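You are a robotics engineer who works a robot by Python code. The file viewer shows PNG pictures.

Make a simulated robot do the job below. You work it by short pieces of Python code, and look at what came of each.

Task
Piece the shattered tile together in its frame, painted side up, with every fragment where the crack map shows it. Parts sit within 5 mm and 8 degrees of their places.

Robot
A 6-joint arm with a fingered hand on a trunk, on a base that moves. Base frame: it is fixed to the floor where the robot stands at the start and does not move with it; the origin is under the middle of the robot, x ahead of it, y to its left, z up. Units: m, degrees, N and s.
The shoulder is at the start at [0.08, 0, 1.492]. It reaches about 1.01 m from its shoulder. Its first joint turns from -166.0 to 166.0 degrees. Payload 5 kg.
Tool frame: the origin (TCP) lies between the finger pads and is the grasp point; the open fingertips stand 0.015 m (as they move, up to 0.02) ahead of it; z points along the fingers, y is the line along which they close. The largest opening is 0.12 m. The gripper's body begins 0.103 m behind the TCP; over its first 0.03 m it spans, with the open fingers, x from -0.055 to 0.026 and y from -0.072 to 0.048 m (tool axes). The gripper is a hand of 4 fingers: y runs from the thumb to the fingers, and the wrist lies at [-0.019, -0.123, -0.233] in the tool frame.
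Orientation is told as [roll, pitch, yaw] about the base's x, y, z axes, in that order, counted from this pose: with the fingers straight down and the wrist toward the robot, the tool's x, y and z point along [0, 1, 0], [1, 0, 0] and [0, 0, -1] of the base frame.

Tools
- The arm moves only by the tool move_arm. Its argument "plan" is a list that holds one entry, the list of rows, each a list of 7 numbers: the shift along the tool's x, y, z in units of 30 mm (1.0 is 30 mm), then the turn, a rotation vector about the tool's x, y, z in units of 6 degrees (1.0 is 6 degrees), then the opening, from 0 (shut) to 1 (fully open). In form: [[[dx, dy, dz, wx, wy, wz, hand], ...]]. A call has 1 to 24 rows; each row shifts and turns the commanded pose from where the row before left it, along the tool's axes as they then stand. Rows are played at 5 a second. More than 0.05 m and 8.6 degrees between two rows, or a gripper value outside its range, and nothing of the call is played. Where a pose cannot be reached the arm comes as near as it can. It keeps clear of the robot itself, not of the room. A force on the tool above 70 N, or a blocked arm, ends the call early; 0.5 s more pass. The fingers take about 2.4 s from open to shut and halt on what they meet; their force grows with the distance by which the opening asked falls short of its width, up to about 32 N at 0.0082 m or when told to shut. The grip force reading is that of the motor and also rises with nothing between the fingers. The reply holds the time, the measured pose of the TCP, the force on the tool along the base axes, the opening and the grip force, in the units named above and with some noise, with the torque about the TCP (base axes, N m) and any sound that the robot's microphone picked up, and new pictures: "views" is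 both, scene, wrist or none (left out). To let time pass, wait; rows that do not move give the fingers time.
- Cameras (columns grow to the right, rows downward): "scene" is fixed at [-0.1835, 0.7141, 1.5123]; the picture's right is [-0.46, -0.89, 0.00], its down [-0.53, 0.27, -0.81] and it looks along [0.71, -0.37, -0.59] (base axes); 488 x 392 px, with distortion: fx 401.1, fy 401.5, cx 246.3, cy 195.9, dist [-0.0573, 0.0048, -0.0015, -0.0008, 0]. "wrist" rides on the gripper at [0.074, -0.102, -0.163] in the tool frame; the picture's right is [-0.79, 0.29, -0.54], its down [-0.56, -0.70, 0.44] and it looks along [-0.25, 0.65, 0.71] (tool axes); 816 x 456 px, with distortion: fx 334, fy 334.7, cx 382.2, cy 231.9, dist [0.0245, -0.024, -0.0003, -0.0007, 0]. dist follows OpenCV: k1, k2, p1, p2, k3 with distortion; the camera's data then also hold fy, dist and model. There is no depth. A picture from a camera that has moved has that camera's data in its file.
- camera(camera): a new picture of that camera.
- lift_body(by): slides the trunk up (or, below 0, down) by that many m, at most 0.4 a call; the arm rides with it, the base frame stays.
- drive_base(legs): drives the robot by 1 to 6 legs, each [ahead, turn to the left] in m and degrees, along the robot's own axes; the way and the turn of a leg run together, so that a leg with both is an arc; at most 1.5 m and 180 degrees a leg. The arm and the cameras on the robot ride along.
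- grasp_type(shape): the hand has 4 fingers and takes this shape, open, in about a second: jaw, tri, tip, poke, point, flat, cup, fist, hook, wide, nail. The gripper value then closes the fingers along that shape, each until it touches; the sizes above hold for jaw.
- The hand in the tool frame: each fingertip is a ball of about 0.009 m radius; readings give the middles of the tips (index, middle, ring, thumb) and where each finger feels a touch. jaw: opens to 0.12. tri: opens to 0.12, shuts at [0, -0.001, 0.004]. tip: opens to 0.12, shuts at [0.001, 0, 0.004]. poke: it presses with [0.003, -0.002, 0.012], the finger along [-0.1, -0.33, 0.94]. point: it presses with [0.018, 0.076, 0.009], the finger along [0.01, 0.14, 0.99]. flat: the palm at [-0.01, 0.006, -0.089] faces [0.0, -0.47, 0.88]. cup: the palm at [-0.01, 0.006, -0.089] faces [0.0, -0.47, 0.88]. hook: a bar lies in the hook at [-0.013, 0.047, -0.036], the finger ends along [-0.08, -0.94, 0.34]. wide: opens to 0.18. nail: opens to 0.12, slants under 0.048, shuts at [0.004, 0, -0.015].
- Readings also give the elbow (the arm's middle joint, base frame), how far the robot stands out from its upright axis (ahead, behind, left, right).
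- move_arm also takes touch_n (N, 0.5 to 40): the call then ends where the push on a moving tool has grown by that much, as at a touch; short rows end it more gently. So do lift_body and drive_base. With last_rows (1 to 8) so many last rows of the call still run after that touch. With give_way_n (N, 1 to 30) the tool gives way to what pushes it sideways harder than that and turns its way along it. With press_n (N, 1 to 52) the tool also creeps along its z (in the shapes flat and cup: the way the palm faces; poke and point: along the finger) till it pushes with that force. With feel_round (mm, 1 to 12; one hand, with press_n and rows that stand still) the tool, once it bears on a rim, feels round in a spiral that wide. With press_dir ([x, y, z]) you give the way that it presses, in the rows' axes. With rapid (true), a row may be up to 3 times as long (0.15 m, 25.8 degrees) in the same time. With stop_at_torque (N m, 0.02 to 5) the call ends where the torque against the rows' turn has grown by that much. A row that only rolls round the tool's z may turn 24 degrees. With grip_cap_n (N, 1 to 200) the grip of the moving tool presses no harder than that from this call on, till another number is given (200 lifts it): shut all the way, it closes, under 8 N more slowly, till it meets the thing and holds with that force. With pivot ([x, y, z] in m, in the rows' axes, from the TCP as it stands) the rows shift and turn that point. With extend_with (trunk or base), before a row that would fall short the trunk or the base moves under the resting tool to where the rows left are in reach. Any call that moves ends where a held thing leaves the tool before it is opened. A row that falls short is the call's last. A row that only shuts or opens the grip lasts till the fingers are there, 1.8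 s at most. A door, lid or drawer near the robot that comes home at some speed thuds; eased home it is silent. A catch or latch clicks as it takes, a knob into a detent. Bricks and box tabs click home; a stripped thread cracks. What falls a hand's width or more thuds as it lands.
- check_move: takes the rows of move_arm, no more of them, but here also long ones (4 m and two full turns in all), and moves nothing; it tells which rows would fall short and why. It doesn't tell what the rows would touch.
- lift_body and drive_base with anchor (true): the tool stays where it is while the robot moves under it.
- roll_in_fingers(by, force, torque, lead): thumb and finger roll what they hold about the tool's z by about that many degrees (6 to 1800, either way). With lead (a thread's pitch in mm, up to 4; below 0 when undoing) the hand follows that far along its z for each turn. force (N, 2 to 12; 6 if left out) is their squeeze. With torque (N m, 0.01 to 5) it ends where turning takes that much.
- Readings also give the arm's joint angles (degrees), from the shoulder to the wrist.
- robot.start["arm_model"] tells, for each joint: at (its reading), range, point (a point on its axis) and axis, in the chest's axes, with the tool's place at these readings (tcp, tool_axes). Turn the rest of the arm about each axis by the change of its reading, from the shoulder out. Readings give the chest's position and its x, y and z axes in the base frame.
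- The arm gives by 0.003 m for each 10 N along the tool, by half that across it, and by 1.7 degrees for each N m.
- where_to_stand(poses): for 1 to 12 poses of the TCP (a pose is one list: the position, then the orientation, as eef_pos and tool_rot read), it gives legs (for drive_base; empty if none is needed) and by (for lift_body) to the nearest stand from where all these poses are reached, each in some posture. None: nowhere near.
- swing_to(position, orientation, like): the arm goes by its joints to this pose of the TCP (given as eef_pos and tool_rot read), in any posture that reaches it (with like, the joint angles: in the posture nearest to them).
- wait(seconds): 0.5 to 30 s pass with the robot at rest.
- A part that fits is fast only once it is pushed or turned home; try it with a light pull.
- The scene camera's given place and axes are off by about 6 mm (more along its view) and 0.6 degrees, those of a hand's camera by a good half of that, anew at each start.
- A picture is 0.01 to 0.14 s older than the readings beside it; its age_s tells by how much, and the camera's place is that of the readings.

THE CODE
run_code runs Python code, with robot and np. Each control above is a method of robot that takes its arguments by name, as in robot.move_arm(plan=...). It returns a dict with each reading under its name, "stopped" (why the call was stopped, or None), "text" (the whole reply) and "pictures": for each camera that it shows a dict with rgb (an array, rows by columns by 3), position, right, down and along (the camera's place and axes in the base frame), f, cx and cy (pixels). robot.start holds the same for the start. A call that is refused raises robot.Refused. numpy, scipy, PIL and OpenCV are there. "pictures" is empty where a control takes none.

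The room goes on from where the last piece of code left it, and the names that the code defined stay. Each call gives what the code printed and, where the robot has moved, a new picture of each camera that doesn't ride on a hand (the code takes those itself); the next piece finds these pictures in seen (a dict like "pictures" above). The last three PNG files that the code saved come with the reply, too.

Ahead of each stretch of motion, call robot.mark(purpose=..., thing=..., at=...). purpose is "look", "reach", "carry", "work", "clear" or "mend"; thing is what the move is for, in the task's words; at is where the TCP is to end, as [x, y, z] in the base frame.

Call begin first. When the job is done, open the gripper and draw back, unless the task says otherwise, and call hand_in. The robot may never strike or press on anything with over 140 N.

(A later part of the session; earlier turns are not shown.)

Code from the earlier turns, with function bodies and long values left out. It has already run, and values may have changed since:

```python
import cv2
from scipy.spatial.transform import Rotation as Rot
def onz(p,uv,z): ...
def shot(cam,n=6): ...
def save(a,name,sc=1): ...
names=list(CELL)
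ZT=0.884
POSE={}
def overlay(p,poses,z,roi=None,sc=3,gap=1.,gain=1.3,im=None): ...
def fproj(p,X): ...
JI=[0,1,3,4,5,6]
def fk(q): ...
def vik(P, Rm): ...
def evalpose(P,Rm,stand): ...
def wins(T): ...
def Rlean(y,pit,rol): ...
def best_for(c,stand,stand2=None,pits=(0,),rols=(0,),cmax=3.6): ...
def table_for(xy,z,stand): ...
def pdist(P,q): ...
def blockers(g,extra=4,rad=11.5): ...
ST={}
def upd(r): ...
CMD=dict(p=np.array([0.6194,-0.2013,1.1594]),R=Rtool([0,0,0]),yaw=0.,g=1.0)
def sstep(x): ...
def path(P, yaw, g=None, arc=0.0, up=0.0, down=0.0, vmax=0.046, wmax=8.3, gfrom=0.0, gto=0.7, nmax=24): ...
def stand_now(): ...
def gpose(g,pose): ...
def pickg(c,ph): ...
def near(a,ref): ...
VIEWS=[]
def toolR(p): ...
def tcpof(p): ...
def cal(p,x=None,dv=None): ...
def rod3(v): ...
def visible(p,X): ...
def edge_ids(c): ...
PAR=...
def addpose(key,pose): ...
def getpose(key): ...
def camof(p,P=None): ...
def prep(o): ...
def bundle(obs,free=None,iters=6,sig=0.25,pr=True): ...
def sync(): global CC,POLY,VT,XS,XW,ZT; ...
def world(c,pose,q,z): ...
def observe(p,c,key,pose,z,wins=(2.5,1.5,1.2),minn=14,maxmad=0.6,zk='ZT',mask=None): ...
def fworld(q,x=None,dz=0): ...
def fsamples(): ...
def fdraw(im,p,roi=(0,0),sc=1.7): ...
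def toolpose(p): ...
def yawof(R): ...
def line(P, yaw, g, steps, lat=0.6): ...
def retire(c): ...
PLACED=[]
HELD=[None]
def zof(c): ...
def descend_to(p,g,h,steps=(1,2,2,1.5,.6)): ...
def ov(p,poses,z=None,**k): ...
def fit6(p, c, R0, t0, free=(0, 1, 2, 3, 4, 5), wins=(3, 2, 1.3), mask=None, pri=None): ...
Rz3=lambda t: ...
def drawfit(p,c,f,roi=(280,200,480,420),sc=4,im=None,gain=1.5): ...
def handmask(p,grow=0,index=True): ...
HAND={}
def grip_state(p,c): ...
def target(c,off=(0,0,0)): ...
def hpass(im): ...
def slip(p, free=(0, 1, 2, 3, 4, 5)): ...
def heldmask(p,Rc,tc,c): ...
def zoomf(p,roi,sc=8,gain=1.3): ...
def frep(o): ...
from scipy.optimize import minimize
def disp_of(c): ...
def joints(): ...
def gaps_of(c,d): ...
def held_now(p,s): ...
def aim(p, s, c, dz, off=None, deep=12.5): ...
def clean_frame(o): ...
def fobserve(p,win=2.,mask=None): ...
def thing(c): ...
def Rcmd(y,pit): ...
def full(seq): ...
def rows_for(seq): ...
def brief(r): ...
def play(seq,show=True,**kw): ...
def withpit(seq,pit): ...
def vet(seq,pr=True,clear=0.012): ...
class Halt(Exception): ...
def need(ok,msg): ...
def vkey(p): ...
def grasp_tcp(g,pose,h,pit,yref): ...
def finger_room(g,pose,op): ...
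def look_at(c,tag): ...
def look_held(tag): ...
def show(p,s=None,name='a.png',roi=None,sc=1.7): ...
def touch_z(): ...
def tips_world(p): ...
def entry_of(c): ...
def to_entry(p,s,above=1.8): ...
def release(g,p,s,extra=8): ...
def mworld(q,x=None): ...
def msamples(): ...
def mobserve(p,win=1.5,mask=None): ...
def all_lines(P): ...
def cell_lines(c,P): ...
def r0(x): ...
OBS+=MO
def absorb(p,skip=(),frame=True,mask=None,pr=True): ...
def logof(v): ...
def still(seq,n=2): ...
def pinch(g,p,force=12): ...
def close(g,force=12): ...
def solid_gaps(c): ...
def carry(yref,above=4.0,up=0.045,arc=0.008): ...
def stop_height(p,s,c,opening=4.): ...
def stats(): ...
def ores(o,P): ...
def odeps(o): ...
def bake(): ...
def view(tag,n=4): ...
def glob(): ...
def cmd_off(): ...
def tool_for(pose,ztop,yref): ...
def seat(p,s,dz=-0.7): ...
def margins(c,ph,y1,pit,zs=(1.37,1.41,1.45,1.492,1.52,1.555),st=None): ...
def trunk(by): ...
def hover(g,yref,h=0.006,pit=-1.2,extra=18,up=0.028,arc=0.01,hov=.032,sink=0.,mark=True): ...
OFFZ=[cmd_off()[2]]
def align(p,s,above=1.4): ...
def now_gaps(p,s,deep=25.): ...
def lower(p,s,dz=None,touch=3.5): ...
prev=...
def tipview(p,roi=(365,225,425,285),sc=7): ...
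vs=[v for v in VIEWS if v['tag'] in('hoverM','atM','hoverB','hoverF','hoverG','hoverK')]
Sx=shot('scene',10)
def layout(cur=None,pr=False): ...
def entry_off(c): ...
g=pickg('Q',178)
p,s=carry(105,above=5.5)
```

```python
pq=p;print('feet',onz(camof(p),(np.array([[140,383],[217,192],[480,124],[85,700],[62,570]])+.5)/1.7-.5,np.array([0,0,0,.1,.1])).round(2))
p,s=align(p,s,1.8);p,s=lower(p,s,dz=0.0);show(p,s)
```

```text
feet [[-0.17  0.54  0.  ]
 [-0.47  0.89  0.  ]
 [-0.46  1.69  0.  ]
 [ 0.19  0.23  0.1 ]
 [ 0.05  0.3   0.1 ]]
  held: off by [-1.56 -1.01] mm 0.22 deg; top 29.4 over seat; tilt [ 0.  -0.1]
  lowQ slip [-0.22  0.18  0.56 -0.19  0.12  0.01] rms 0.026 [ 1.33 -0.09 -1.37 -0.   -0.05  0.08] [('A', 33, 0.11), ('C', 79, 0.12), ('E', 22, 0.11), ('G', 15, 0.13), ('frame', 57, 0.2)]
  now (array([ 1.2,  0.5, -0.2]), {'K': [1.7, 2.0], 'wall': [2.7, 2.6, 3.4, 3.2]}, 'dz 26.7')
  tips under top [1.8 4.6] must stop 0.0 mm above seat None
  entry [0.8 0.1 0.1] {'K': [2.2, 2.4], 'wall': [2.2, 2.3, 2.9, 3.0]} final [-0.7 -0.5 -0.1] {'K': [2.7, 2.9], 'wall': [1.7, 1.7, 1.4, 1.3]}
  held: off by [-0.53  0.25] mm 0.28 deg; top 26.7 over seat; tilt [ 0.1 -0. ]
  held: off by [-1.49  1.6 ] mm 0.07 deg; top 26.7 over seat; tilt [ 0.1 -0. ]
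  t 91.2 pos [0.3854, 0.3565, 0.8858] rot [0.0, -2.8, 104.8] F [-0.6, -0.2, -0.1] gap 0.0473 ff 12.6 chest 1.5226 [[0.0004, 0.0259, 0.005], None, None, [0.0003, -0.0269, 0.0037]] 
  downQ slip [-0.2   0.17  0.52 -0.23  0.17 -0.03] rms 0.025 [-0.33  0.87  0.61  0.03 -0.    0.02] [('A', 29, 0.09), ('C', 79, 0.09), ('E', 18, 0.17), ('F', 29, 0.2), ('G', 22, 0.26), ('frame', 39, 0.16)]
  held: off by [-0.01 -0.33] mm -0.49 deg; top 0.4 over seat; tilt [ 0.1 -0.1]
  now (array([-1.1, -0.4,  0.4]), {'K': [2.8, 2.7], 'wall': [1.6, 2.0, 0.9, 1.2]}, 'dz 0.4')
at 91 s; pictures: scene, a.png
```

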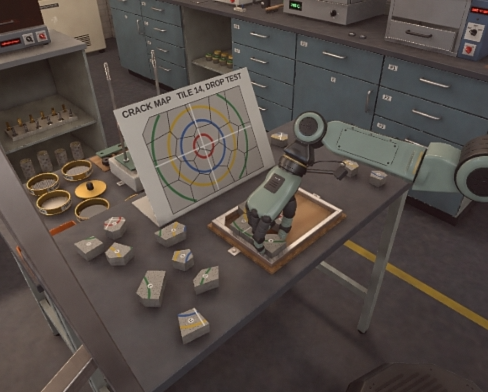

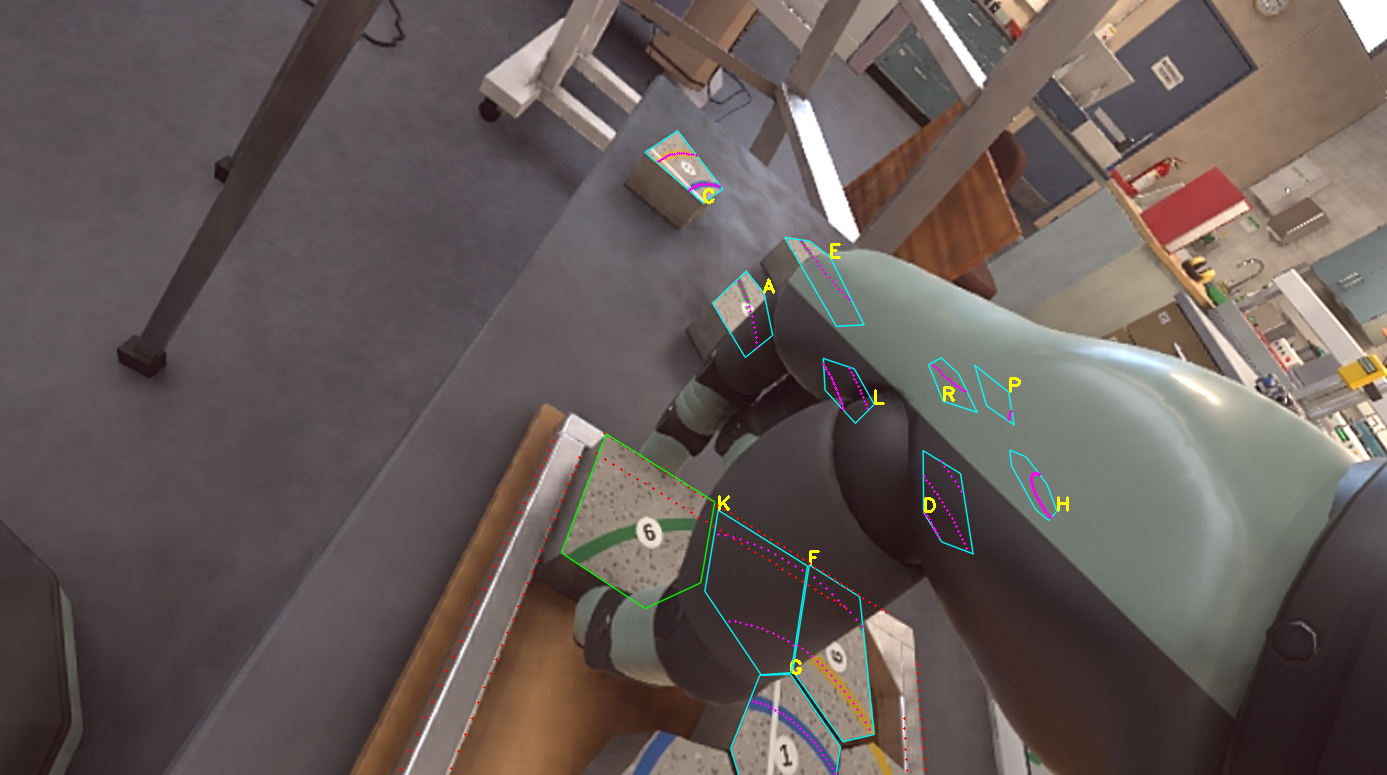

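```python
p=release(g,p,s,7);glob();OFFZ[0]=cmd_off()[2]
g=pickg('S',186)
p=hover(g,11);p=pinch(g,p);save(drawfit(p,'S',HAND['f']),'b.png')
p,s=carry(113,above=5.5);aim(p,s,'S',0,entry_off('S'));stop_height(p,s,'S');print(now_gaps(p,s));show(p,s)
```

```text
t 92.7 pos [0.3853, 0.3565, 0.8857] rot [0.1, -2.8, 104.8] F [-0.3, 0.0, 0.4] gap 0.0583 ff 0.1 chest 1.5225  
  free fit [-0.5 -3.   3.4  0.5 -0.1 -0.5] mad 0.18 n 42
  rests at [ 0.12 -0.61  0.11] aim [-0.74 -0.48 -0.08] mad 0.17 {'K': [2.9, 3.0], 'wall': [1.5, 1.6, 2.2, 2.3]}
  XW [ 2.28  4.23 -0.45 -0.35 -0.06  0.01] ZT [876.2] ZF [885.1] sc [-0.55] fr [475.53 285.44 -73.39 870.45] {'M': [0.2, -0.6, -0.0], 'B': [1.4, -0.7, 0.3], 'F': [-0.5, 0.5, -0.0], 'G': [0.1, -0.3, -0.4], 'K': [0.7, 1.0, 0.3], 'Q': [0.1, -0.7, 0.1]}
  least gap of the open places {'A': 1.4, 'H': 1.0, 'C': 1.3, 'D': 1.2, 'I': 1.2, 'E': 1.1, 'J': 1.2, 'L': 1.4, 'N': 1.3, 'O': 1.4, 'P': 1.4, 'R': 1.3, 'S': 1.4}
  rows 15 joint margin 29.7 board 0.161 | every row is in reach
  hoverS [ 0.25  1.3   0.19  0.    0.26 -0.1 ] [('I', 61, 0.13), ('J', 29, 0.14), ('S', 53, 0.16), ('frame', 55, 0.06)]
  atS [0.97 0.33 1.22 0.05 0.05 0.02] [('I', 62, 0.16), ('J', 32, 0.1), ('S', 45, 0.15), ('frame', 38, 0.03)]
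  grasp error mm [ 0.2  0.  -0.8]
  t 98.7 pos [0.5761, -0.0259, 0.875] rot [-0.1, -1.3, 10.9] F [-0.2, 0.2, -0.4] gap 0.0418 ff 11.9 chest 1.5225 [[0.0006, 0.0227, 0.005], None, None, [0.0005, -0.0259, 0.0042]] 
in hand S moved [-0.48  0.27  0.08] mad 0.13 n 35 top centre in tool [ 1.2 -0.6 -2. ] tips under top [7.1 4.9]
  rows 17 joint margin 14.2 board 0.166 | every row is in reach
  preS slip [ 0.03 -0.08  0.34  0.27 -0.31 -0.11] rms 0.029 [ 0.28  0.04  0.88 -0.08  0.1  -0.04] [('A', 26, 0.12), ('B', 27, 0.17), ('C', 79, 0.13), ('E', 19, 0.16), ('Q', 34, 0.11), ('frame', 109, 0.17)]
  held: off by [-0.96  0.34] mm -0.15 deg; top 29.8 over seat; tilt [-0.3  0.4]
  tips under top [6.  6.9] must stop 0.0 mm above seat None
(array([3.8, 0.9, 0.2]), {'M': [2.0, 1.9], 'wall': [3.1, 3.3]}, 'dz 29.8')
at 102 s; pictures: scene, b.png, a.png
```

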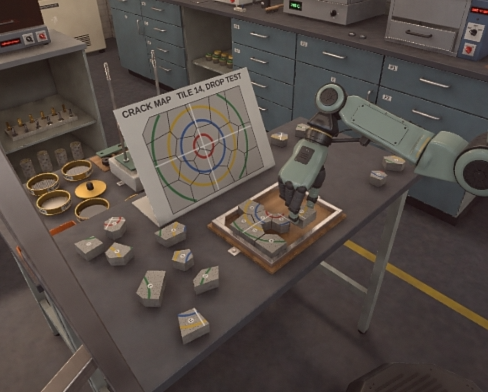

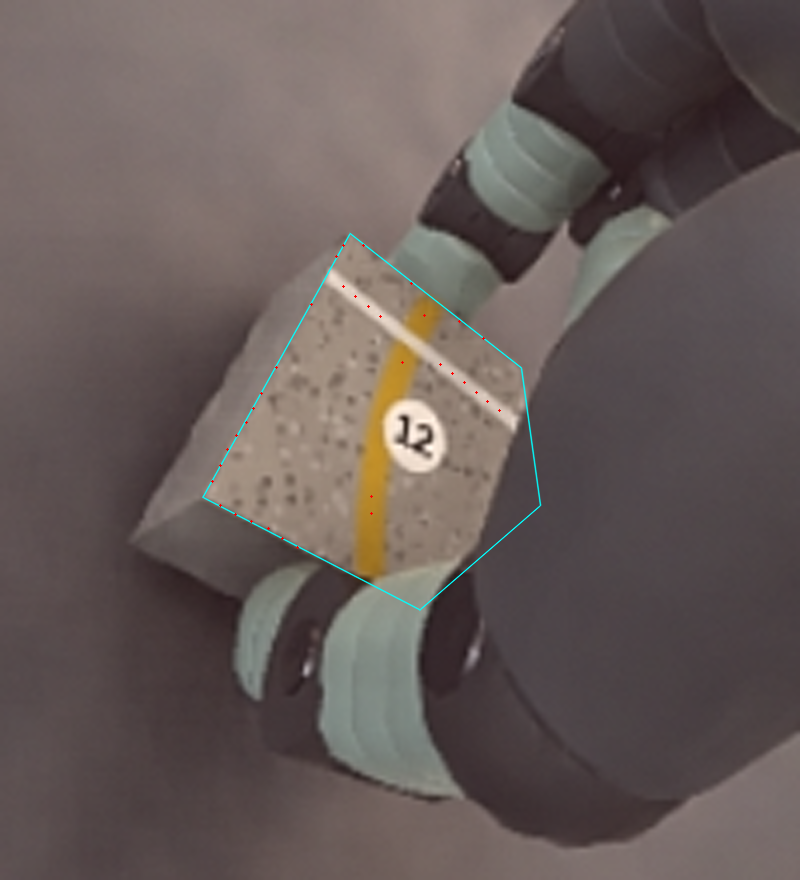

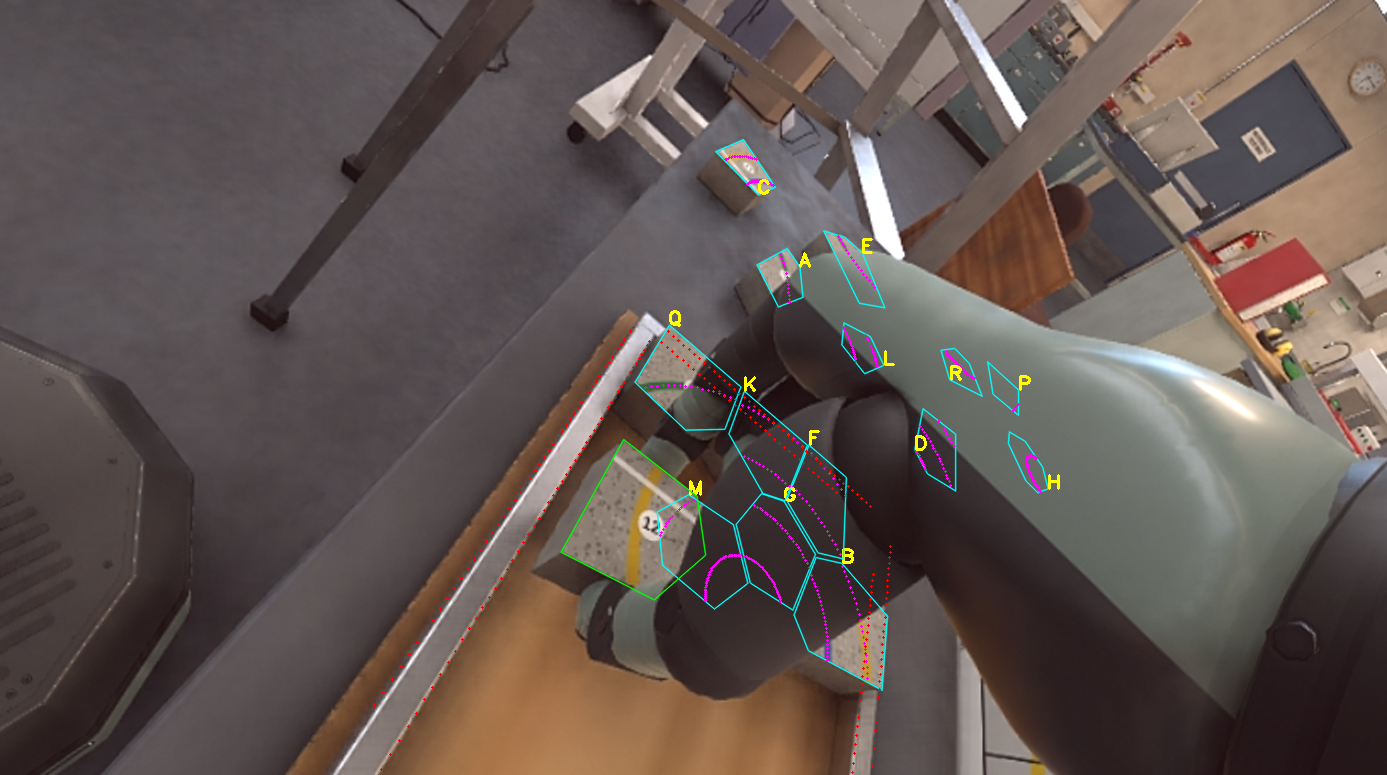

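```python
p,s=align(p,s,1.8);p,s=lower(p,s,dz=-0.2);show(p,s)
```

```text
held: off by [-0.96  0.34] mm -0.15 deg; top 29.8 over seat; tilt [-0.3  0.4]
  lowS slip [ 0.04 -0.09  0.33  0.21 -0.34 -0.12] rms 0.028 [ 1.07 -0.48  0.35 -0.02  0.1  -0.04] [('A', 25, 0.1), ('B', 28, 0.16), ('C', 79, 0.13), ('E', 20, 0.11), ('Q', 35, 0.13), ('frame', 107, 0.17)]
  now (array([3.2, 0.7, 0.1]), {'M': [1.9, 1.8], 'wall': [2.9, 2.9]}, 'dz 27.0')
  tips under top [6.  6.7] must stop 0.0 mm above seat None
  entry [3.1 0.1 0.1] {'M': [2.3, 2.3], 'wall': [2.3, 2.3]} final [ 0.4 -0.9  0. ] {'M': [1.8, 1.8], 'wall': [1.3, 1.3]}
  held: off by [-0.54 -0.17] mm -0.03 deg; top 27.0 over seat; tilt [-0.3  0.3]
  held: off by [-2.3   2.12] mm -0.08 deg; top 27.0 over seat; tilt [-0.3  0.3]
  t 105.6 pos [0.4129, 0.2604, 0.8832] rot [0.1, -1.1, 112.6] F [0.0, 0.3, -0.6] gap 0.0412 ff 11.9 chest 1.5226 [[0.0014, 0.0234, 0.0047], None, None, [0.0012, -0.0256, 0.0029]] 
  downS slip [ 0.33 -0.17  0.21  0.28 -0.17  0.33] rms 0.028 [ 0.58  0.87  0.81  0.07  0.07 -0.09] [('A', 27, 0.13), ('B', 39, 0.13), ('C', 79, 0.13), ('E', 44, 0.14), ('Q', 26, 0.24), ('frame', 87, 0.14)]
  held: off by [ 0.35 -0.15] mm 0.28 deg; top 0.2 over seat; tilt [-0.2  0.5]
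  now (array([ 0.2, -1.2, -0.3]), {'M': [1.9, 2.0], 'wall': [1.1, 0.8]}, 'dz 0.2')
at 106 s; pictures: scene, a.png
```

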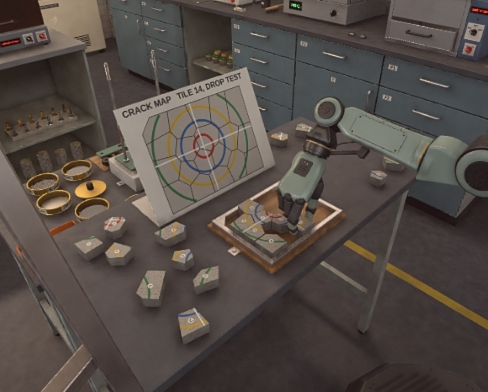

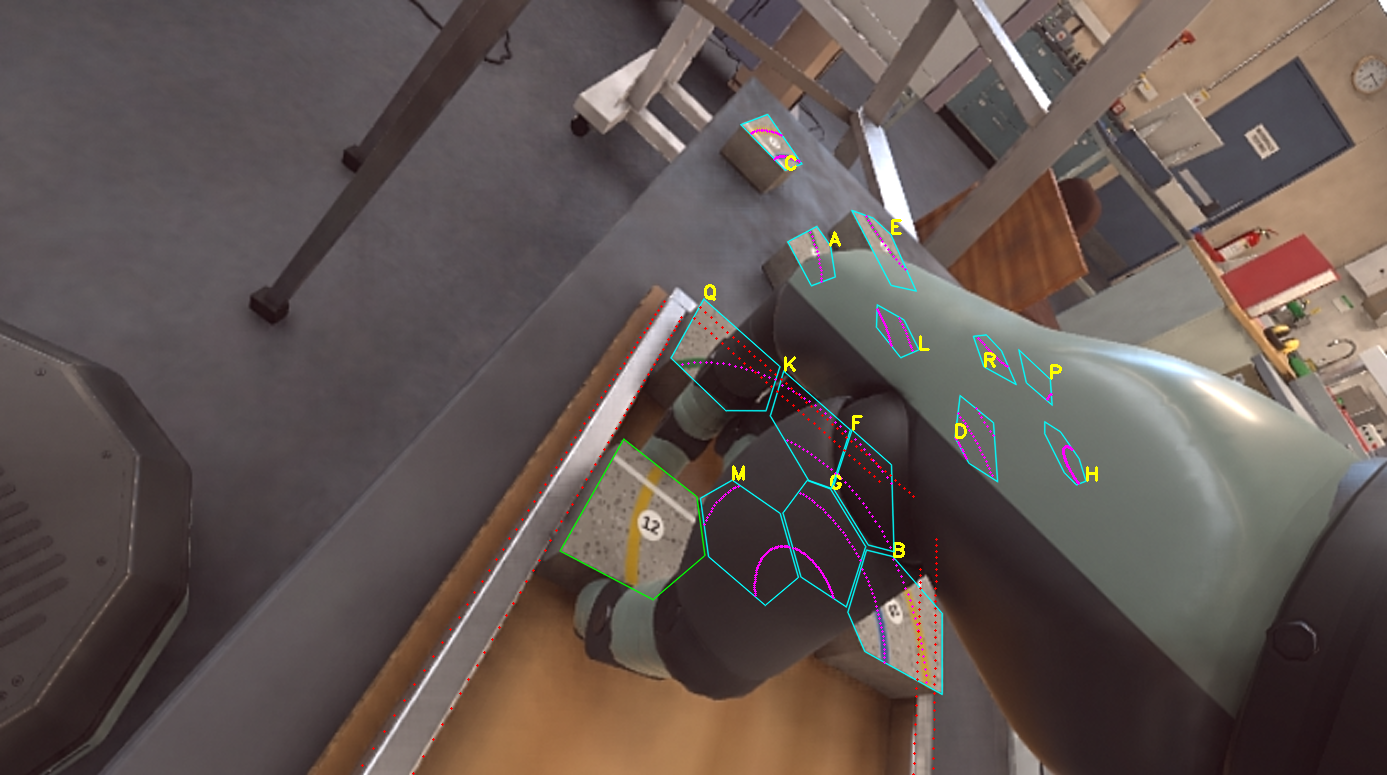

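```python
p=release(g,p,s,7);glob();OFFZ[0]=cmd_off()[2]
for ph in (164,166,168):
    for pit in (-1,1.5): margins('J',ph,-60,pit,zs=(1.31,1.33,1.35,1.37,1.45,1.47,1.49))
g=pickg('J',166);P,y=grasp_tcp(g,POSE['J'],.0036,1.5,-60)
seq=withpit(path(P+[0,0,.032+.17],y,.5,up=.028,arc=0.0),1.5);vet(seq)
for s_ in seq[::3]: print(s_[0].round(3),round(s_[1]))
```

```text
t 107.1 pos [0.4117, 0.2589, 0.8834] rot [0.0, -1.1, 112.5] F [-0.4, 0.1, 0.5] gap 0.0544 ff 0.1 chest 1.5225  
  free fit [ 0.4  0.4 -1.   0.4  0.2 -0. ] mad 0.09 n 51
  rests at [ 0.48 -1.01 -0.43] aim [ 0.42 -0.94  0.02] mad 0.13 {'M': [1.8, 2.0], 'wall': [1.4, 1.0]}
  XW [ 2.25  4.19 -0.49 -0.35 -0.07  0.02] ZT [876.2] ZF [885.] sc [-0.53] fr [475.45 285.37 -73.39 870.42] {'M': [0.2, -0.6, -0.0], 'B': [1.4, -0.7, 0.3], 'F': [-0.5, 0.5, -0.0], 'G': [0.1, -0.3, -0.4], 'K': [0.7, 1.0, 0.3], 'Q': [0.1, -0.6, 0.1], 'S': [0.4, -1.0, -0.4]}
  least gap of the open places {'A': 1.4, 'H': 1.1, 'C': 1.3, 'D': 1.2, 'I': 1.2, 'E': 1.2, 'J': 1.2, 'L': 1.4, 'N': 1.3, 'O': 1.4, 'P': 1.4, 'R': 1.3}
J 164 pit -1 cost 2.0 [(-63, [19, 16, 12, 8, -99, -99, -99], 67), (91, [-6, -3, -1, 1, 11, 14, 16], 153)]
J 164 pit 1.5 cost 2.0 [(-63, [18, 15, 11, 7, -99, -99, -99], 75), (91, [-7, -5, -2, 0, 10, 13, 16], 151)]
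J 166 pit -1 cost 1.4 [(-61, [21, 18, 14, 10, -99, -99, -99], 67), (93, [-6, -4, -2, 0, 10, 13, 15], 154)]
J 166 pit 1.5 cost 1.4 [(-61, [19, 16, 13, 9, -99, -99, -99], 74), (93, [-8, -5, -3, -1, 10, 12, 15], 152)]
J 168 pit -1 cost 1.6 [(-59, [22, 19, 16, 12, -99, -99, -99], 65), (95, [-7, -5, -3, 0, 9, 12, 14], 155)]
J 168 pit 1.5 cost 1.6 [(-59, [21, 18, 15, 11, -99, -99, -99], 72), (95, [-8, -6, -4, -1, 9, 11, 14], 154)]
  rows 23 joint margin 17.8 board 0.087 | every row is in reach
[0.411 0.26  0.899] 112
[0.466 0.222 0.934] 90
[0.526 0.18  0.957] 65
[0.586 0.138 0.981] 41
[0.645 0.096 1.004] 17
[0.705 0.054 1.028] -8
[0.765 0.012 1.051] -32
[ 0.825 -0.03   1.075] -57
at 107 s; pictures: scene
```

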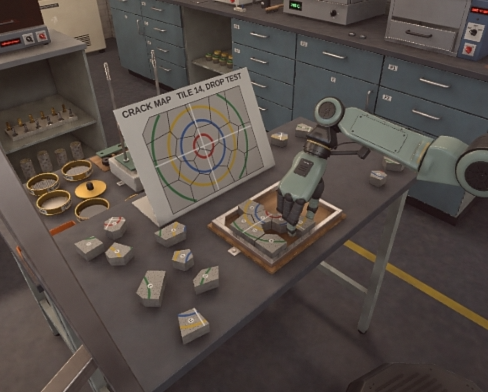

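```python
p=hover(g,-60,h=.0038,pit=1.5,arc=0.,sink=.16);p=pinch(g,p);save(drawfit(p,'J',HAND['f']),'b.png')
offc=cmd_off()
def carry(yref,above=5.0,up=0.045,arc=0.008,rise=0.):
    c=HELD[0];dz=(25+above)/1000;P,y=tool_for(target(c,entry_off(c)),PAR['ZF'][0]/1000+dz,yref)
    robot.mark(purpose='carry',thing=thing(c)+' to its place in the frame',at=(P-[0,0,dz]).round(3).tolist())
    if rise: trunk(rise);up=0;arc=0
    seq=still(path(P,y,up=up,down=0.014,arc=arc));need(vet(seq),'carry path')
    r=play(seq,False);need(not r['stopped'],'stopped')
    return look_held('pre')
p,s=carry(93,rise=.11,above=3);aim(p,s,'J',0,entry_off('J'));stop_height(p,s,'J');print(now_gaps(p,s));show(p,s)
```

```text
rows 23 joint margin 16.7 board 0.085 | every row is in reach
  trunk 1.5225 -> 1.3635 [0.8338, -0.0367, 0.9119] 
  hoverJ [-0.37 -0.48  0.94  0.04  0.09 -0.05] [('I', 25, 0.29), ('J', 58, 0.2)]
  atJ [-0.89  0.14  1.39  0.1   0.13 -0.12] [('I', 23, 0.42), ('J', 47, 0.19)]
  grasp error mm [ 0.1 -0.5  0.6]
  t 117.8 pos [0.8347, -0.036, 0.877] rot [0.1, 1.3, -60.6] F [0.5, -1.1, 0.7] gap 0.0378 ff 11.4 chest 1.3635 [[0.0021, 0.0213, 0.0051], None, None, [0.0021, -0.024, 0.0032]] 
in hand J moved [1.61 0.85 0.15] mad 0.18 n 44 top centre in tool [ 2.6 -1.7 -1.6] tips under top [7.2 5.4]
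  trunk 1.3635 -> 1.4681 [0.8348, -0.0362, 0.9859] 
  rows 22 joint margin 12.3 board 0.056 | every row is in reach
  preJ slip [ 0.94  0.03  0.71  1.17 -0.8   1.  ] rms 0.032 [ 0.85  0.24 -1.05 -0.01 -0.03  0.03] [('A', 57, 0.23), ('D', 63, 0.19), ('E', 93, 0.21), ('F', 67, 0.26), ('G', 52, 0.18), ('H', 50, 0.25), ('K', 55, 0.29), ('L', 46, 0.17), ('M', 40, 0.23), ('P', 54, 0.15), ('Q', 74, 0.22), ('R', 55, 0.24), ('S', 61, 0.18), ('frame', 166, 0.15), ('map', 148, 0.24)]
  held: off by [ 2.06 -0.16] mm 0.79 deg; top 27.9 over seat; tilt [-0.9  1.4]
  tips under top [6.4 3.2] must stop 2.3 mm above seat ('wall', 'T')
(array([-1.1, -2.1, -0.7]), {'wall': [3.6, 2.9]}, 'dz 27.9')
at 124 s; pictures: scene, b.png, a.png
```

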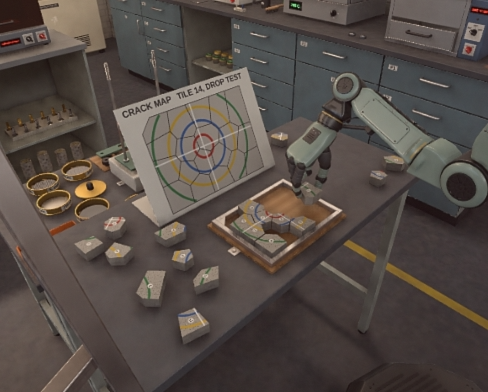

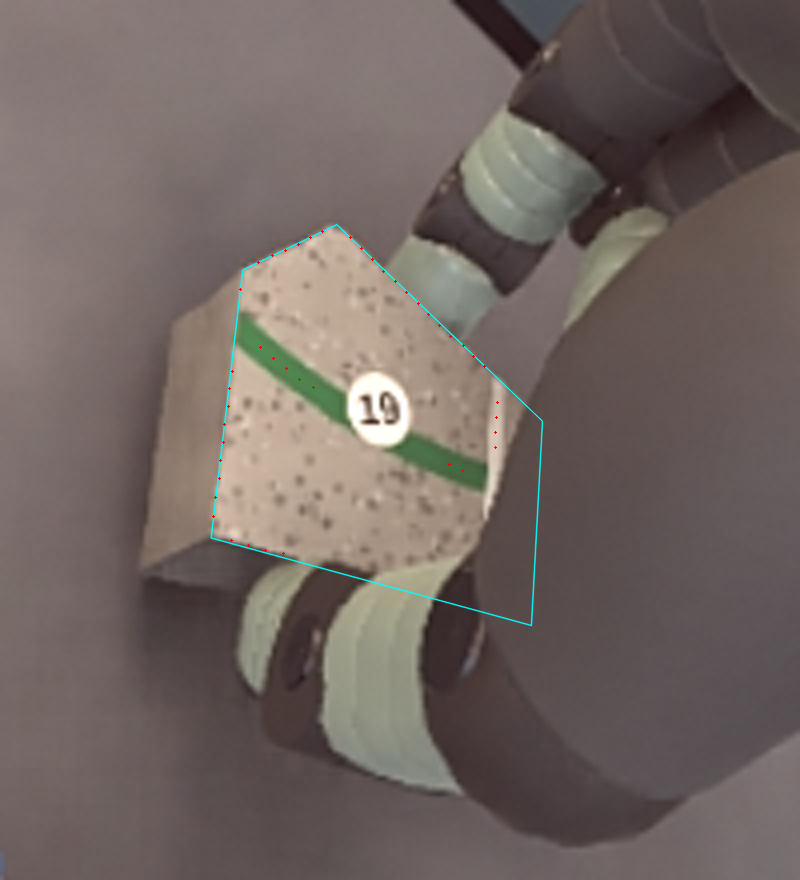

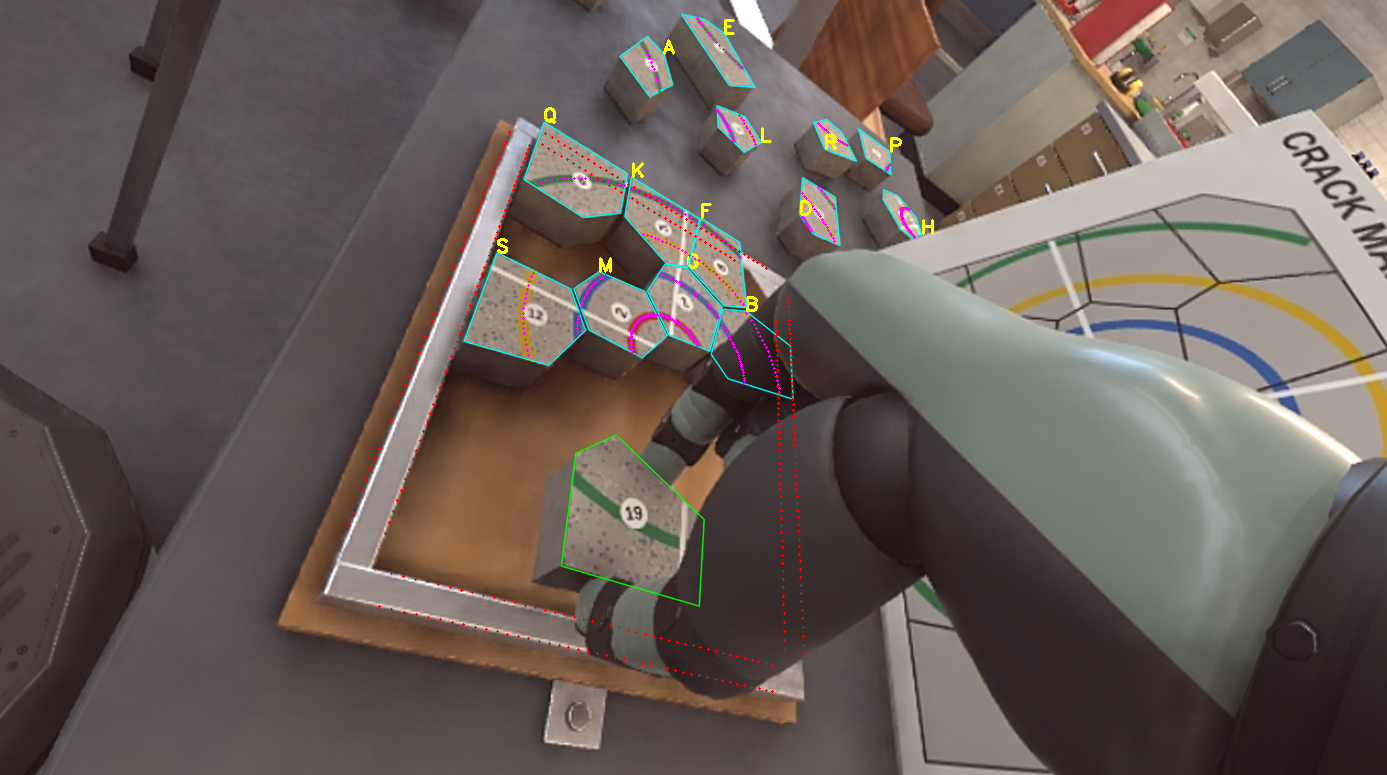

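```python
glob();grip_state(HAND['p'],'J');s=slip(p)
p,s=align(p,s,2.5);p,s=lower(p,s,dz=0.8,touch=3.);show(p,s)
```

```text
XW [ 2.16  4.1  -0.57 -0.35 -0.05  0.02] ZT [876.1] ZF [884.9] sc [-0.46] fr [475.45 285.36 -73.38 870.32] {'M': [0.3, -0.5, -0.1], 'B': [1.4, -0.7, 0.3], 'F': [-0.5, 0.5, -0.0], 'G': [0.1, -0.2, -0.5], 'K': [0.7, 1.0, 0.4], 'Q': [0.1, -0.5, 0.1], 'S': [0.5, -1.0, -0.4]}
  least gap of the open places {'A': 1.3, 'H': 1.1, 'C': 1.3, 'D': 1.2, 'I': 1.2, 'E': 1.2, 'J': 1.2, 'L': 1.5, 'N': 1.4, 'O': 1.4, 'P': 1.4, 'R': 1.4}
in hand J moved [1.4  0.87 0.14] mad 0.20 n 44 top centre in tool [ 2.5 -1.7 -1.6] tips under top [7.2 5.4]
  held: off by [ 2.1  -0.21] mm 0.8 deg; top 27.9 over seat; tilt [-1.   1.4]
  lowJ slip [ 0.96  0.03  0.71  1.04 -0.67  0.95] rms 0.031 [-0.14  1.51  0.28  0.05  0.15  0.08] [('A', 57, 0.18), ('D', 63, 0.17), ('E', 81, 0.18), ('F', 66, 0.27), ('G', 51, 0.18), ('H', 48, 0.2), ('K', 54, 0.26), ('L', 46, 0.15), ('M', 41, 0.15), ('P', 54, 0.13), ('Q', 75, 0.18), ('R', 54, 0.11), ('S', 61, 0.11), ('frame', 148, 0.11), ('map', 158, 0.23)]
  now (array([ 0.2, -0.3, -0.2]), {'wall': [2.0, 1.8]}, 'dz 14.0')
  tips under top [6.4 3.3] must stop 2.4 mm above seat ('wall', 'T')
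  entry [-0.8 -0.3  0.1] {'wall': [2.8, 2.9]} final [ 1.  -0.3  0. ] {'wall': [1.0, 1.1]}
  held: off by [-0.16  0.6 ] mm 0.3 deg; top 14.0 over seat; tilt [-0.7  1.3]
  held: off by [ 0.35 -1.11] mm 0.29 deg; top 14.0 over seat; tilt [-0.7  1.3]
  t 127.2 pos [0.4914, 0.1906, 0.8866] rot [0.1, 1.6, 93.8] F [0.1, 1.2, 1.1] gap 0.0363 ff 11.9 chest 1.4682 [[0.0021, 0.0213, 0.0046], None, None, [0.0033, -0.0268, 0.0051]] STOP stopped in row 9: the force on the tool changed by as much as was asked; the commanded pose now lies on the row's line, as far along as the tool got
  downJ slip [ 1.02  0.1   0.75  1.11 -0.61  1.14] rms 0.030 [ 1.37  0.93  0.85  0.03  0.12 -0.1 ] [('A', 57, 0.2), ('D', 61, 0.15), ('E', 66, 0.14), ('F', 65, 0.19), ('G', 50, 0.2), ('H', 47, 0.13), ('K', 55, 0.26), ('L', 46, 0.2), ('M', 41, 0.19), ('P', 53, 0.21), ('Q', 75, 0.21), ('R', 54, 0.18), ('S', 61, 0.18), ('frame', 151, 0.12), ('map', 156, 0.24)]
  held: off by [-0.27 -0.15] mm 0.0 deg; top 2.6 over seat; tilt [-0.7  1.4]
  now (array([ 0.9, -0. ,  0. ]), {'wall': [1.1, 1.2]}, 'dz 2.6')
at 127 s; pictures: scene, a.png
```

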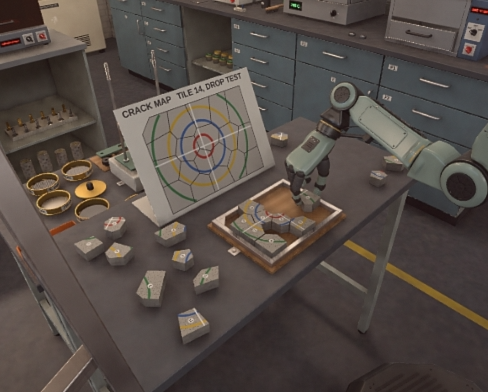

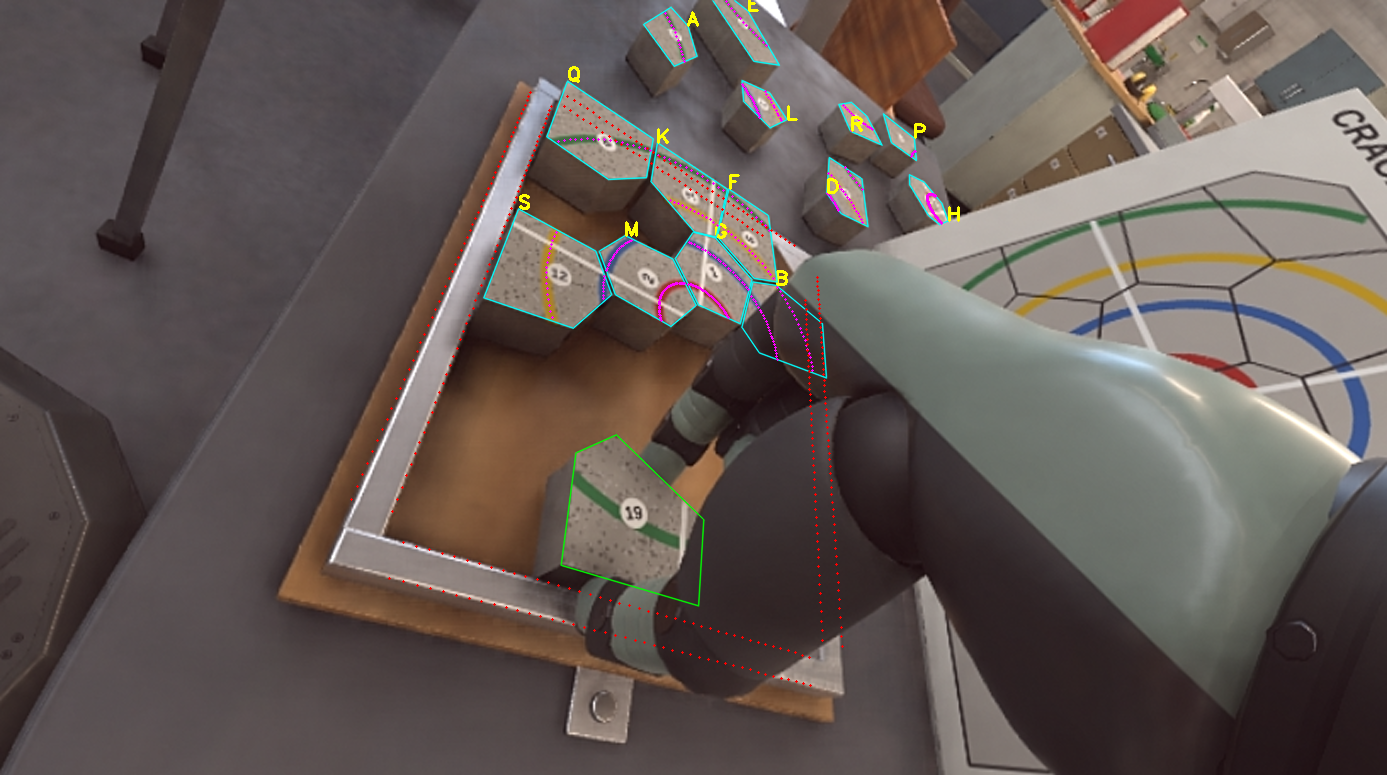

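```python
def release(g,p,s,extra=7,ease=0.):
    c=HELD[0];robot.mark(purpose='clear',thing=thing(c),at=(CMD['p']+[0,0,.03]).round(3).tolist());want=layout(c)[0][c];held=now_gaps(p,s,12)[0]
    P=CMD['p']+[0,0,ease/1000];r=play(([(P,CMD['yaw'],0.)] if ease else [])+[(P,CMD['yaw'],(g['w']+extra)/120)]);R,t=held_now(p,s);retire(c);addpose(c,np.r_[t[:2],np.arctan2(R[1,0],R[0,0])]);PLACED.append(c);HELD[0]=None;sync()
    p=view('rel'+c);absorb(p,skip=c,mask=heldmask(p,s['Rc'],s['tc'],c),pr=False);mk=handmask(p,index=t[2]*1000-PAR['ZF'][0]>6)
    o=observe(p,c,c,POSE[c],zof(c),zk='ZF',mask=mk,wins=(3.5,2,1.3));need(o,'not seen seated');OBS.append(o);bundle([o],free=lambda k:k=='P'+c,pr=False)
    f=fit6(p,c,Rz3(POSE[c][2]),np.r_[POSE[c][:2],zof(c)],mask=mk,pri=np.array([3,3,3,4,4,4.]));print('  free fit',f['x'].round(1),'mad %.2f n %d'%(f['mad'],len(f['M'])))
    print('  rests at',disp_of(c).round(2),'held',held,'aim',want.round(2),'mad %.2f'%o['f']['mad'],gaps_of(c,disp_of(c)));return p
p=release(g,p,s,7,1.3);glob();OFFZ[0]=cmd_off()[2];print(OFFZ,ST['r']['trunk travel left (down, up)'])
for ph in (218,220,222,224):
    for pit in (-1,3): margins('I',ph,7,pit,zs=(1.468,1.555,1.56))
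```

```text
t 128.8 pos [0.4921, 0.1896, 0.8889] rot [0.1, 1.6, 93.8] F [0.6, 1.0, 0.0] gap 0.0506 ff 0.1 chest 1.4681  
  free fit [ 0.   0.1 -0.1  0.2  0.1  0. ] mad 0.21 n 41
  rests at [ 0.27 -0.78 -0.02] held [ 0.9 -0.   0. ] aim [ 1.02 -0.31  0.05] mad 0.20 {'wall': [1.8, 1.8]}
  XW [ 2.07  4.1  -0.78 -0.34 -0.05  0.02] ZT [876.3] ZF [885.1] sc [-0.42] fr [475.41 285.32 -73.38 870.49] {'M': [0.3, -0.4, -0.1], 'B': [1.4, -0.7, 0.3], 'F': [-0.4, 0.6, -0.0], 'G': [0.2, -0.2, -0.5], 'K': [0.7, 1.0, 0.3], 'Q': [0.1, -0.5, 0.1], 'S': [0.5, -1.0, -0.3], 'J': [0.2, -0.8, -0.0]}
  least gap of the open places {'A': 1.3, 'H': 1.0, 'C': 1.3, 'D': 1.2, 'I': 1.1, 'E': 1.2, 'L': 1.5, 'N': 1.4, 'O': 1.3, 'P': 1.4, 'R': 1.4}
[np.float64(0.0008331392807899851)] [-0.748, 0.092]
I 218 pit -1 cost 1.7 [(1, [18, -99, -99], 39), (145, [-6, 6, 7], 128)]
I 218 pit 3 cost 1.7 [(1, [12, -99, -99], 33), (145, [-6, 6, 7], 141)]
I 220 pit -1 cost 1.1 [(3, [18, -99, -99], 43), (147, [-7, 5, 6], 126)]
I 220 pit 3 cost 1.1 [(3, [12, -99, -99], 36), (147, [-7, 6, 7], 140)]
I 222 pit -1 cost 0.6 [(5, [17, -99, -99], 46), (149, [-8, 5, 6], 124)]
I 222 pit 3 cost 0.6 [(5, [11, -99, -99], 40), (149, [-7, 5, 6], 137)]
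I 224 pit -1 cost 0.3 [(7, [17, -99, -99], 50), (151, [-9, 4, 5], 121)]
I 224 pit 3 cost 0.3 [(7, [11, -99, -99], 43), (151, [-8, 5, 6], 135)]
at 129 s; pictures: scene
```

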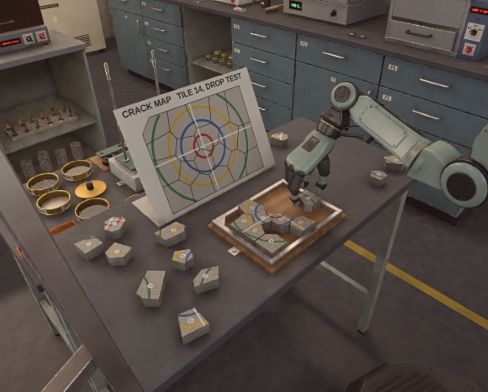

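```python
SH=[.6]
def layout(cur=None,pr=False):
    J=joints();A=np.array([j[0] for j in J]);g0=np.array([j[1] for j in J]);x=np.zeros(57);fr_=np.ones(57,bool)
    for c in PLACED:
        i=names.index(c);x[3*i:3*i+3]=disp_of(c);fr_[3*i:3*i+3]=False
    solid=set(PLACED)|{'wall'}
    sh=np.array([(SH[0] if cur in j[2:] and (j[2] in solid or j[3] in solid) else 0.) for j in J])
    def f(y):
        xx=x.copy();xx[fr_]=y;e=np.exp(-(g0+A@xx+sh-1.5)/.5);return e.sum()+.02*(y*y).sum(),(-(e@A)/.5)[fr_]+.04*y
    if fr_.any(): x[fr_]=minimize(f,x[fr_],jac=True,method='L-BFGS-B').x
    gaps=g0+A@x
    if pr:
        d={}
        for j,gp in zip(J,gaps):
            for c in j[2:]:
                if c not in solid: d[c]=min(d.get(c,9),float(round(gp,1)))
        print('  least gap of the open places',d)
    return dict(zip(names,x.reshape(-1,3))),gaps,J
g=pickg('I',222)
p=hover(g,5,h=.0065,pit=-1.,up=.032);p=pinch(g,p);save(drawfit(p,'I',HAND['f']),'b.png')
p,s=carry(149,rise=.088,above=5);aim(p,s,'I',0,entry_off('I'));stop_height(p,s,'I');print(now_gaps(p,s));show(p,s)
```

```text
rows 14 joint margin 14.1 board 0.010 | every row is in reach
Traceback (most recent call last):
  File "code62", line 21, in <module>
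    p=hover(g,5,h=.0065,pit=-1.,up=.032);p=pinch(g,p);save(drawfit(p,'I',HAND['f']),'b.png')
  File "code48", line 7, in hover
    seq=withpit(path(P+off+[0,0,hov+sink],y,(g['w']+extra)/120,up=up,down=0 if sink else 0.012,arc=arc,gfrom=.25,gto=.8),pit);seq=seq if sink else still(seq,1);need(vet(seq),'path to hover')
                                                                                                                                                                ~~~~^^^^^^^^^^^^^^^^^^^^^^^^^^
  File "code37", line 40, in need
    if not ok: raise Halt(msg)
               ^^^^^^^^^^^^^^^
Halt: path to hover
at 129 s; pictures: scene
```

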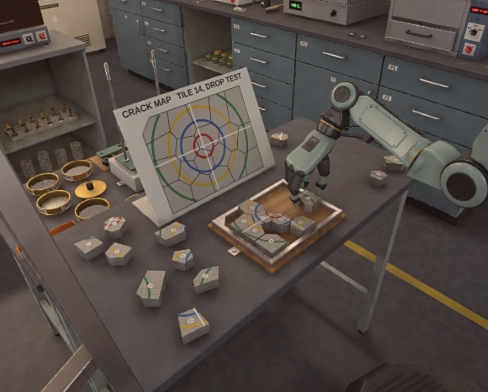

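```python
BOW=[np.zeros(2)]
def path(P,yaw,g=None,arc=0.,up=0.,down=0.,vmax=.046,wmax=8.3,gfrom=0.,gto=0.7,nmax=24):
    p0,y0,g0=CMD['p'],CMD['yaw'],CMD['g'];g=g0 if g is None else g;P=np.array(P,float)
    t=np.linspace(0,1,801);a=0.10 if up else 0;b=0.90 if down else 1
    h=np.clip((t-a)/(b-a),0,1);e=0.12
    v=np.minimum(np.minimum(h/e,(1-h)/e),1);h=np.cumsum(v);h=(h-h[0])/(h[-1]-h[0])
    X=p0+(P-p0)*h[:,None];X[:,2]+=arc*np.sin(np.pi*h)+(up*np.sin(np.pi/2*np.clip(t/.2,0,1))*(1-h)+down*np.sin(np.pi/2*np.clip((1-t)/.2,0,1))*h)
    X[:,:2]+=np.outer(np.sin(np.pi*h),BOW[0]);Y=y0+(yaw-y0)*h
    ds=np.maximum(np.linalg.norm(np.diff(X,axis=0),axis=1)/vmax,abs(np.diff(Y))/wmax)
    ds=np.maximum(ds,abs(np.diff(X[:,2]))/0.03);s=np.r_[0,np.cumsum(ds)]
    n=max(int(np.ceil(s[-1]+1.0)),2);w=np.ones(n);w[0]=w[-1]=0.5
    ss=np.cumsum(w)/w.sum()*s[-1];tt=np.interp(ss,s,t);tt[-1]=1
    return [(np.array([np.interp(u,t,X[:,k]) for k in range(3)]),float(np.interp(u,t,Y)),g0+(g-g0)*float(np.clip(((i+1)/n-gfrom)/(gto-gfrom),0,1))) for i,u in enumerate(tt)]
def vet(seq,pr=True,clear=0.022):
    seq=full(seq);P=np.array([s[0] for s in seq]);mg,cl,q,E=evalpose(P,Rcmd(np.array([s[1] for s in seq]),np.array([s[3] for s in seq])),stand_now())
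    t=robot.check_move(plan=[rows_for(seq[:24])])['text'].split('\nfingertips')[0]
    ok=t.startswith('every row is in reach') and cl.min()>clear and (len(seq)<=24 or mg[23:].min()>1)
    if pr or not ok: print('  rows',len(seq),'joint margin %.1f board %.3f |'%(mg.min(),cl.min()),t[:500])
    return ok
BOW[0]=np.array([-.02,-.06])
p=hover(g,5,h=.0065,pit=-1.,up=.032);p=pinch(g,p);save(drawfit(p,'I',HAND['f']),'b.png')
BOW[0]=np.array([-.03,-.08])
# check the carry for the raised trunk before starting it
P,y=tool_for(target('I',entry_off('I')),PAR['ZF'][0]/1000+.030,149);c0=dict(CMD);CMD['p']=CMD['p']+[0,0,.088];seq=full(path(P,y,down=.014));CMD.update(c0)
st=stand_now();m=evalpose(np.array([s_[0] for s_ in seq]),Rcmd(np.array([s_[1] for s_ in seq]),np.array([s_[3] for s_ in seq])),(*st[:3],st[3]+.088));print(m[0].round(),(m[1]*1000).round())
```

```text
rows 14 joint margin 13.2 board 0.058 | every row is in reach
  hoverI [-1.6  -0.87  1.2  -0.1   0.04 -0.09] [('I', 61, 0.13)]
  atI [-1.14 -0.94 -0.29 -0.06  0.1  -0.03] [('I', 43, 0.13)]
  grasp error mm [0.3 0.1 0.4]
  t 135.0 pos [0.8219, 0.0674, 0.8733] rot [0.0, -0.9, 4.4] F [0.3, -0.5, -0.2] gap 0.044 ff 11.8 chest 1.4681 [[0.0001, 0.0245, 0.0046], None, None, [0.0004, -0.0262, 0.0039]] 
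in hand I moved [ 1.49  1.25 -0.25] mad 0.14 n 37 top centre in tool [ 0.8  1.7 -2.4] tips under top [7.2 5.7]
[21. 27. 31. 34. 36. 37. 38. 33. 29. 25. 21. 17. 14. 12.  9.  7.  6.  5.
  7.] [ 88.  85.  79.  74.  68.  67.  73.  80.  82.  89. 102. 118. 133. 148.
 156. 158. 147. 140. 135.]
at 135 s; pictures: scene, b.png
```

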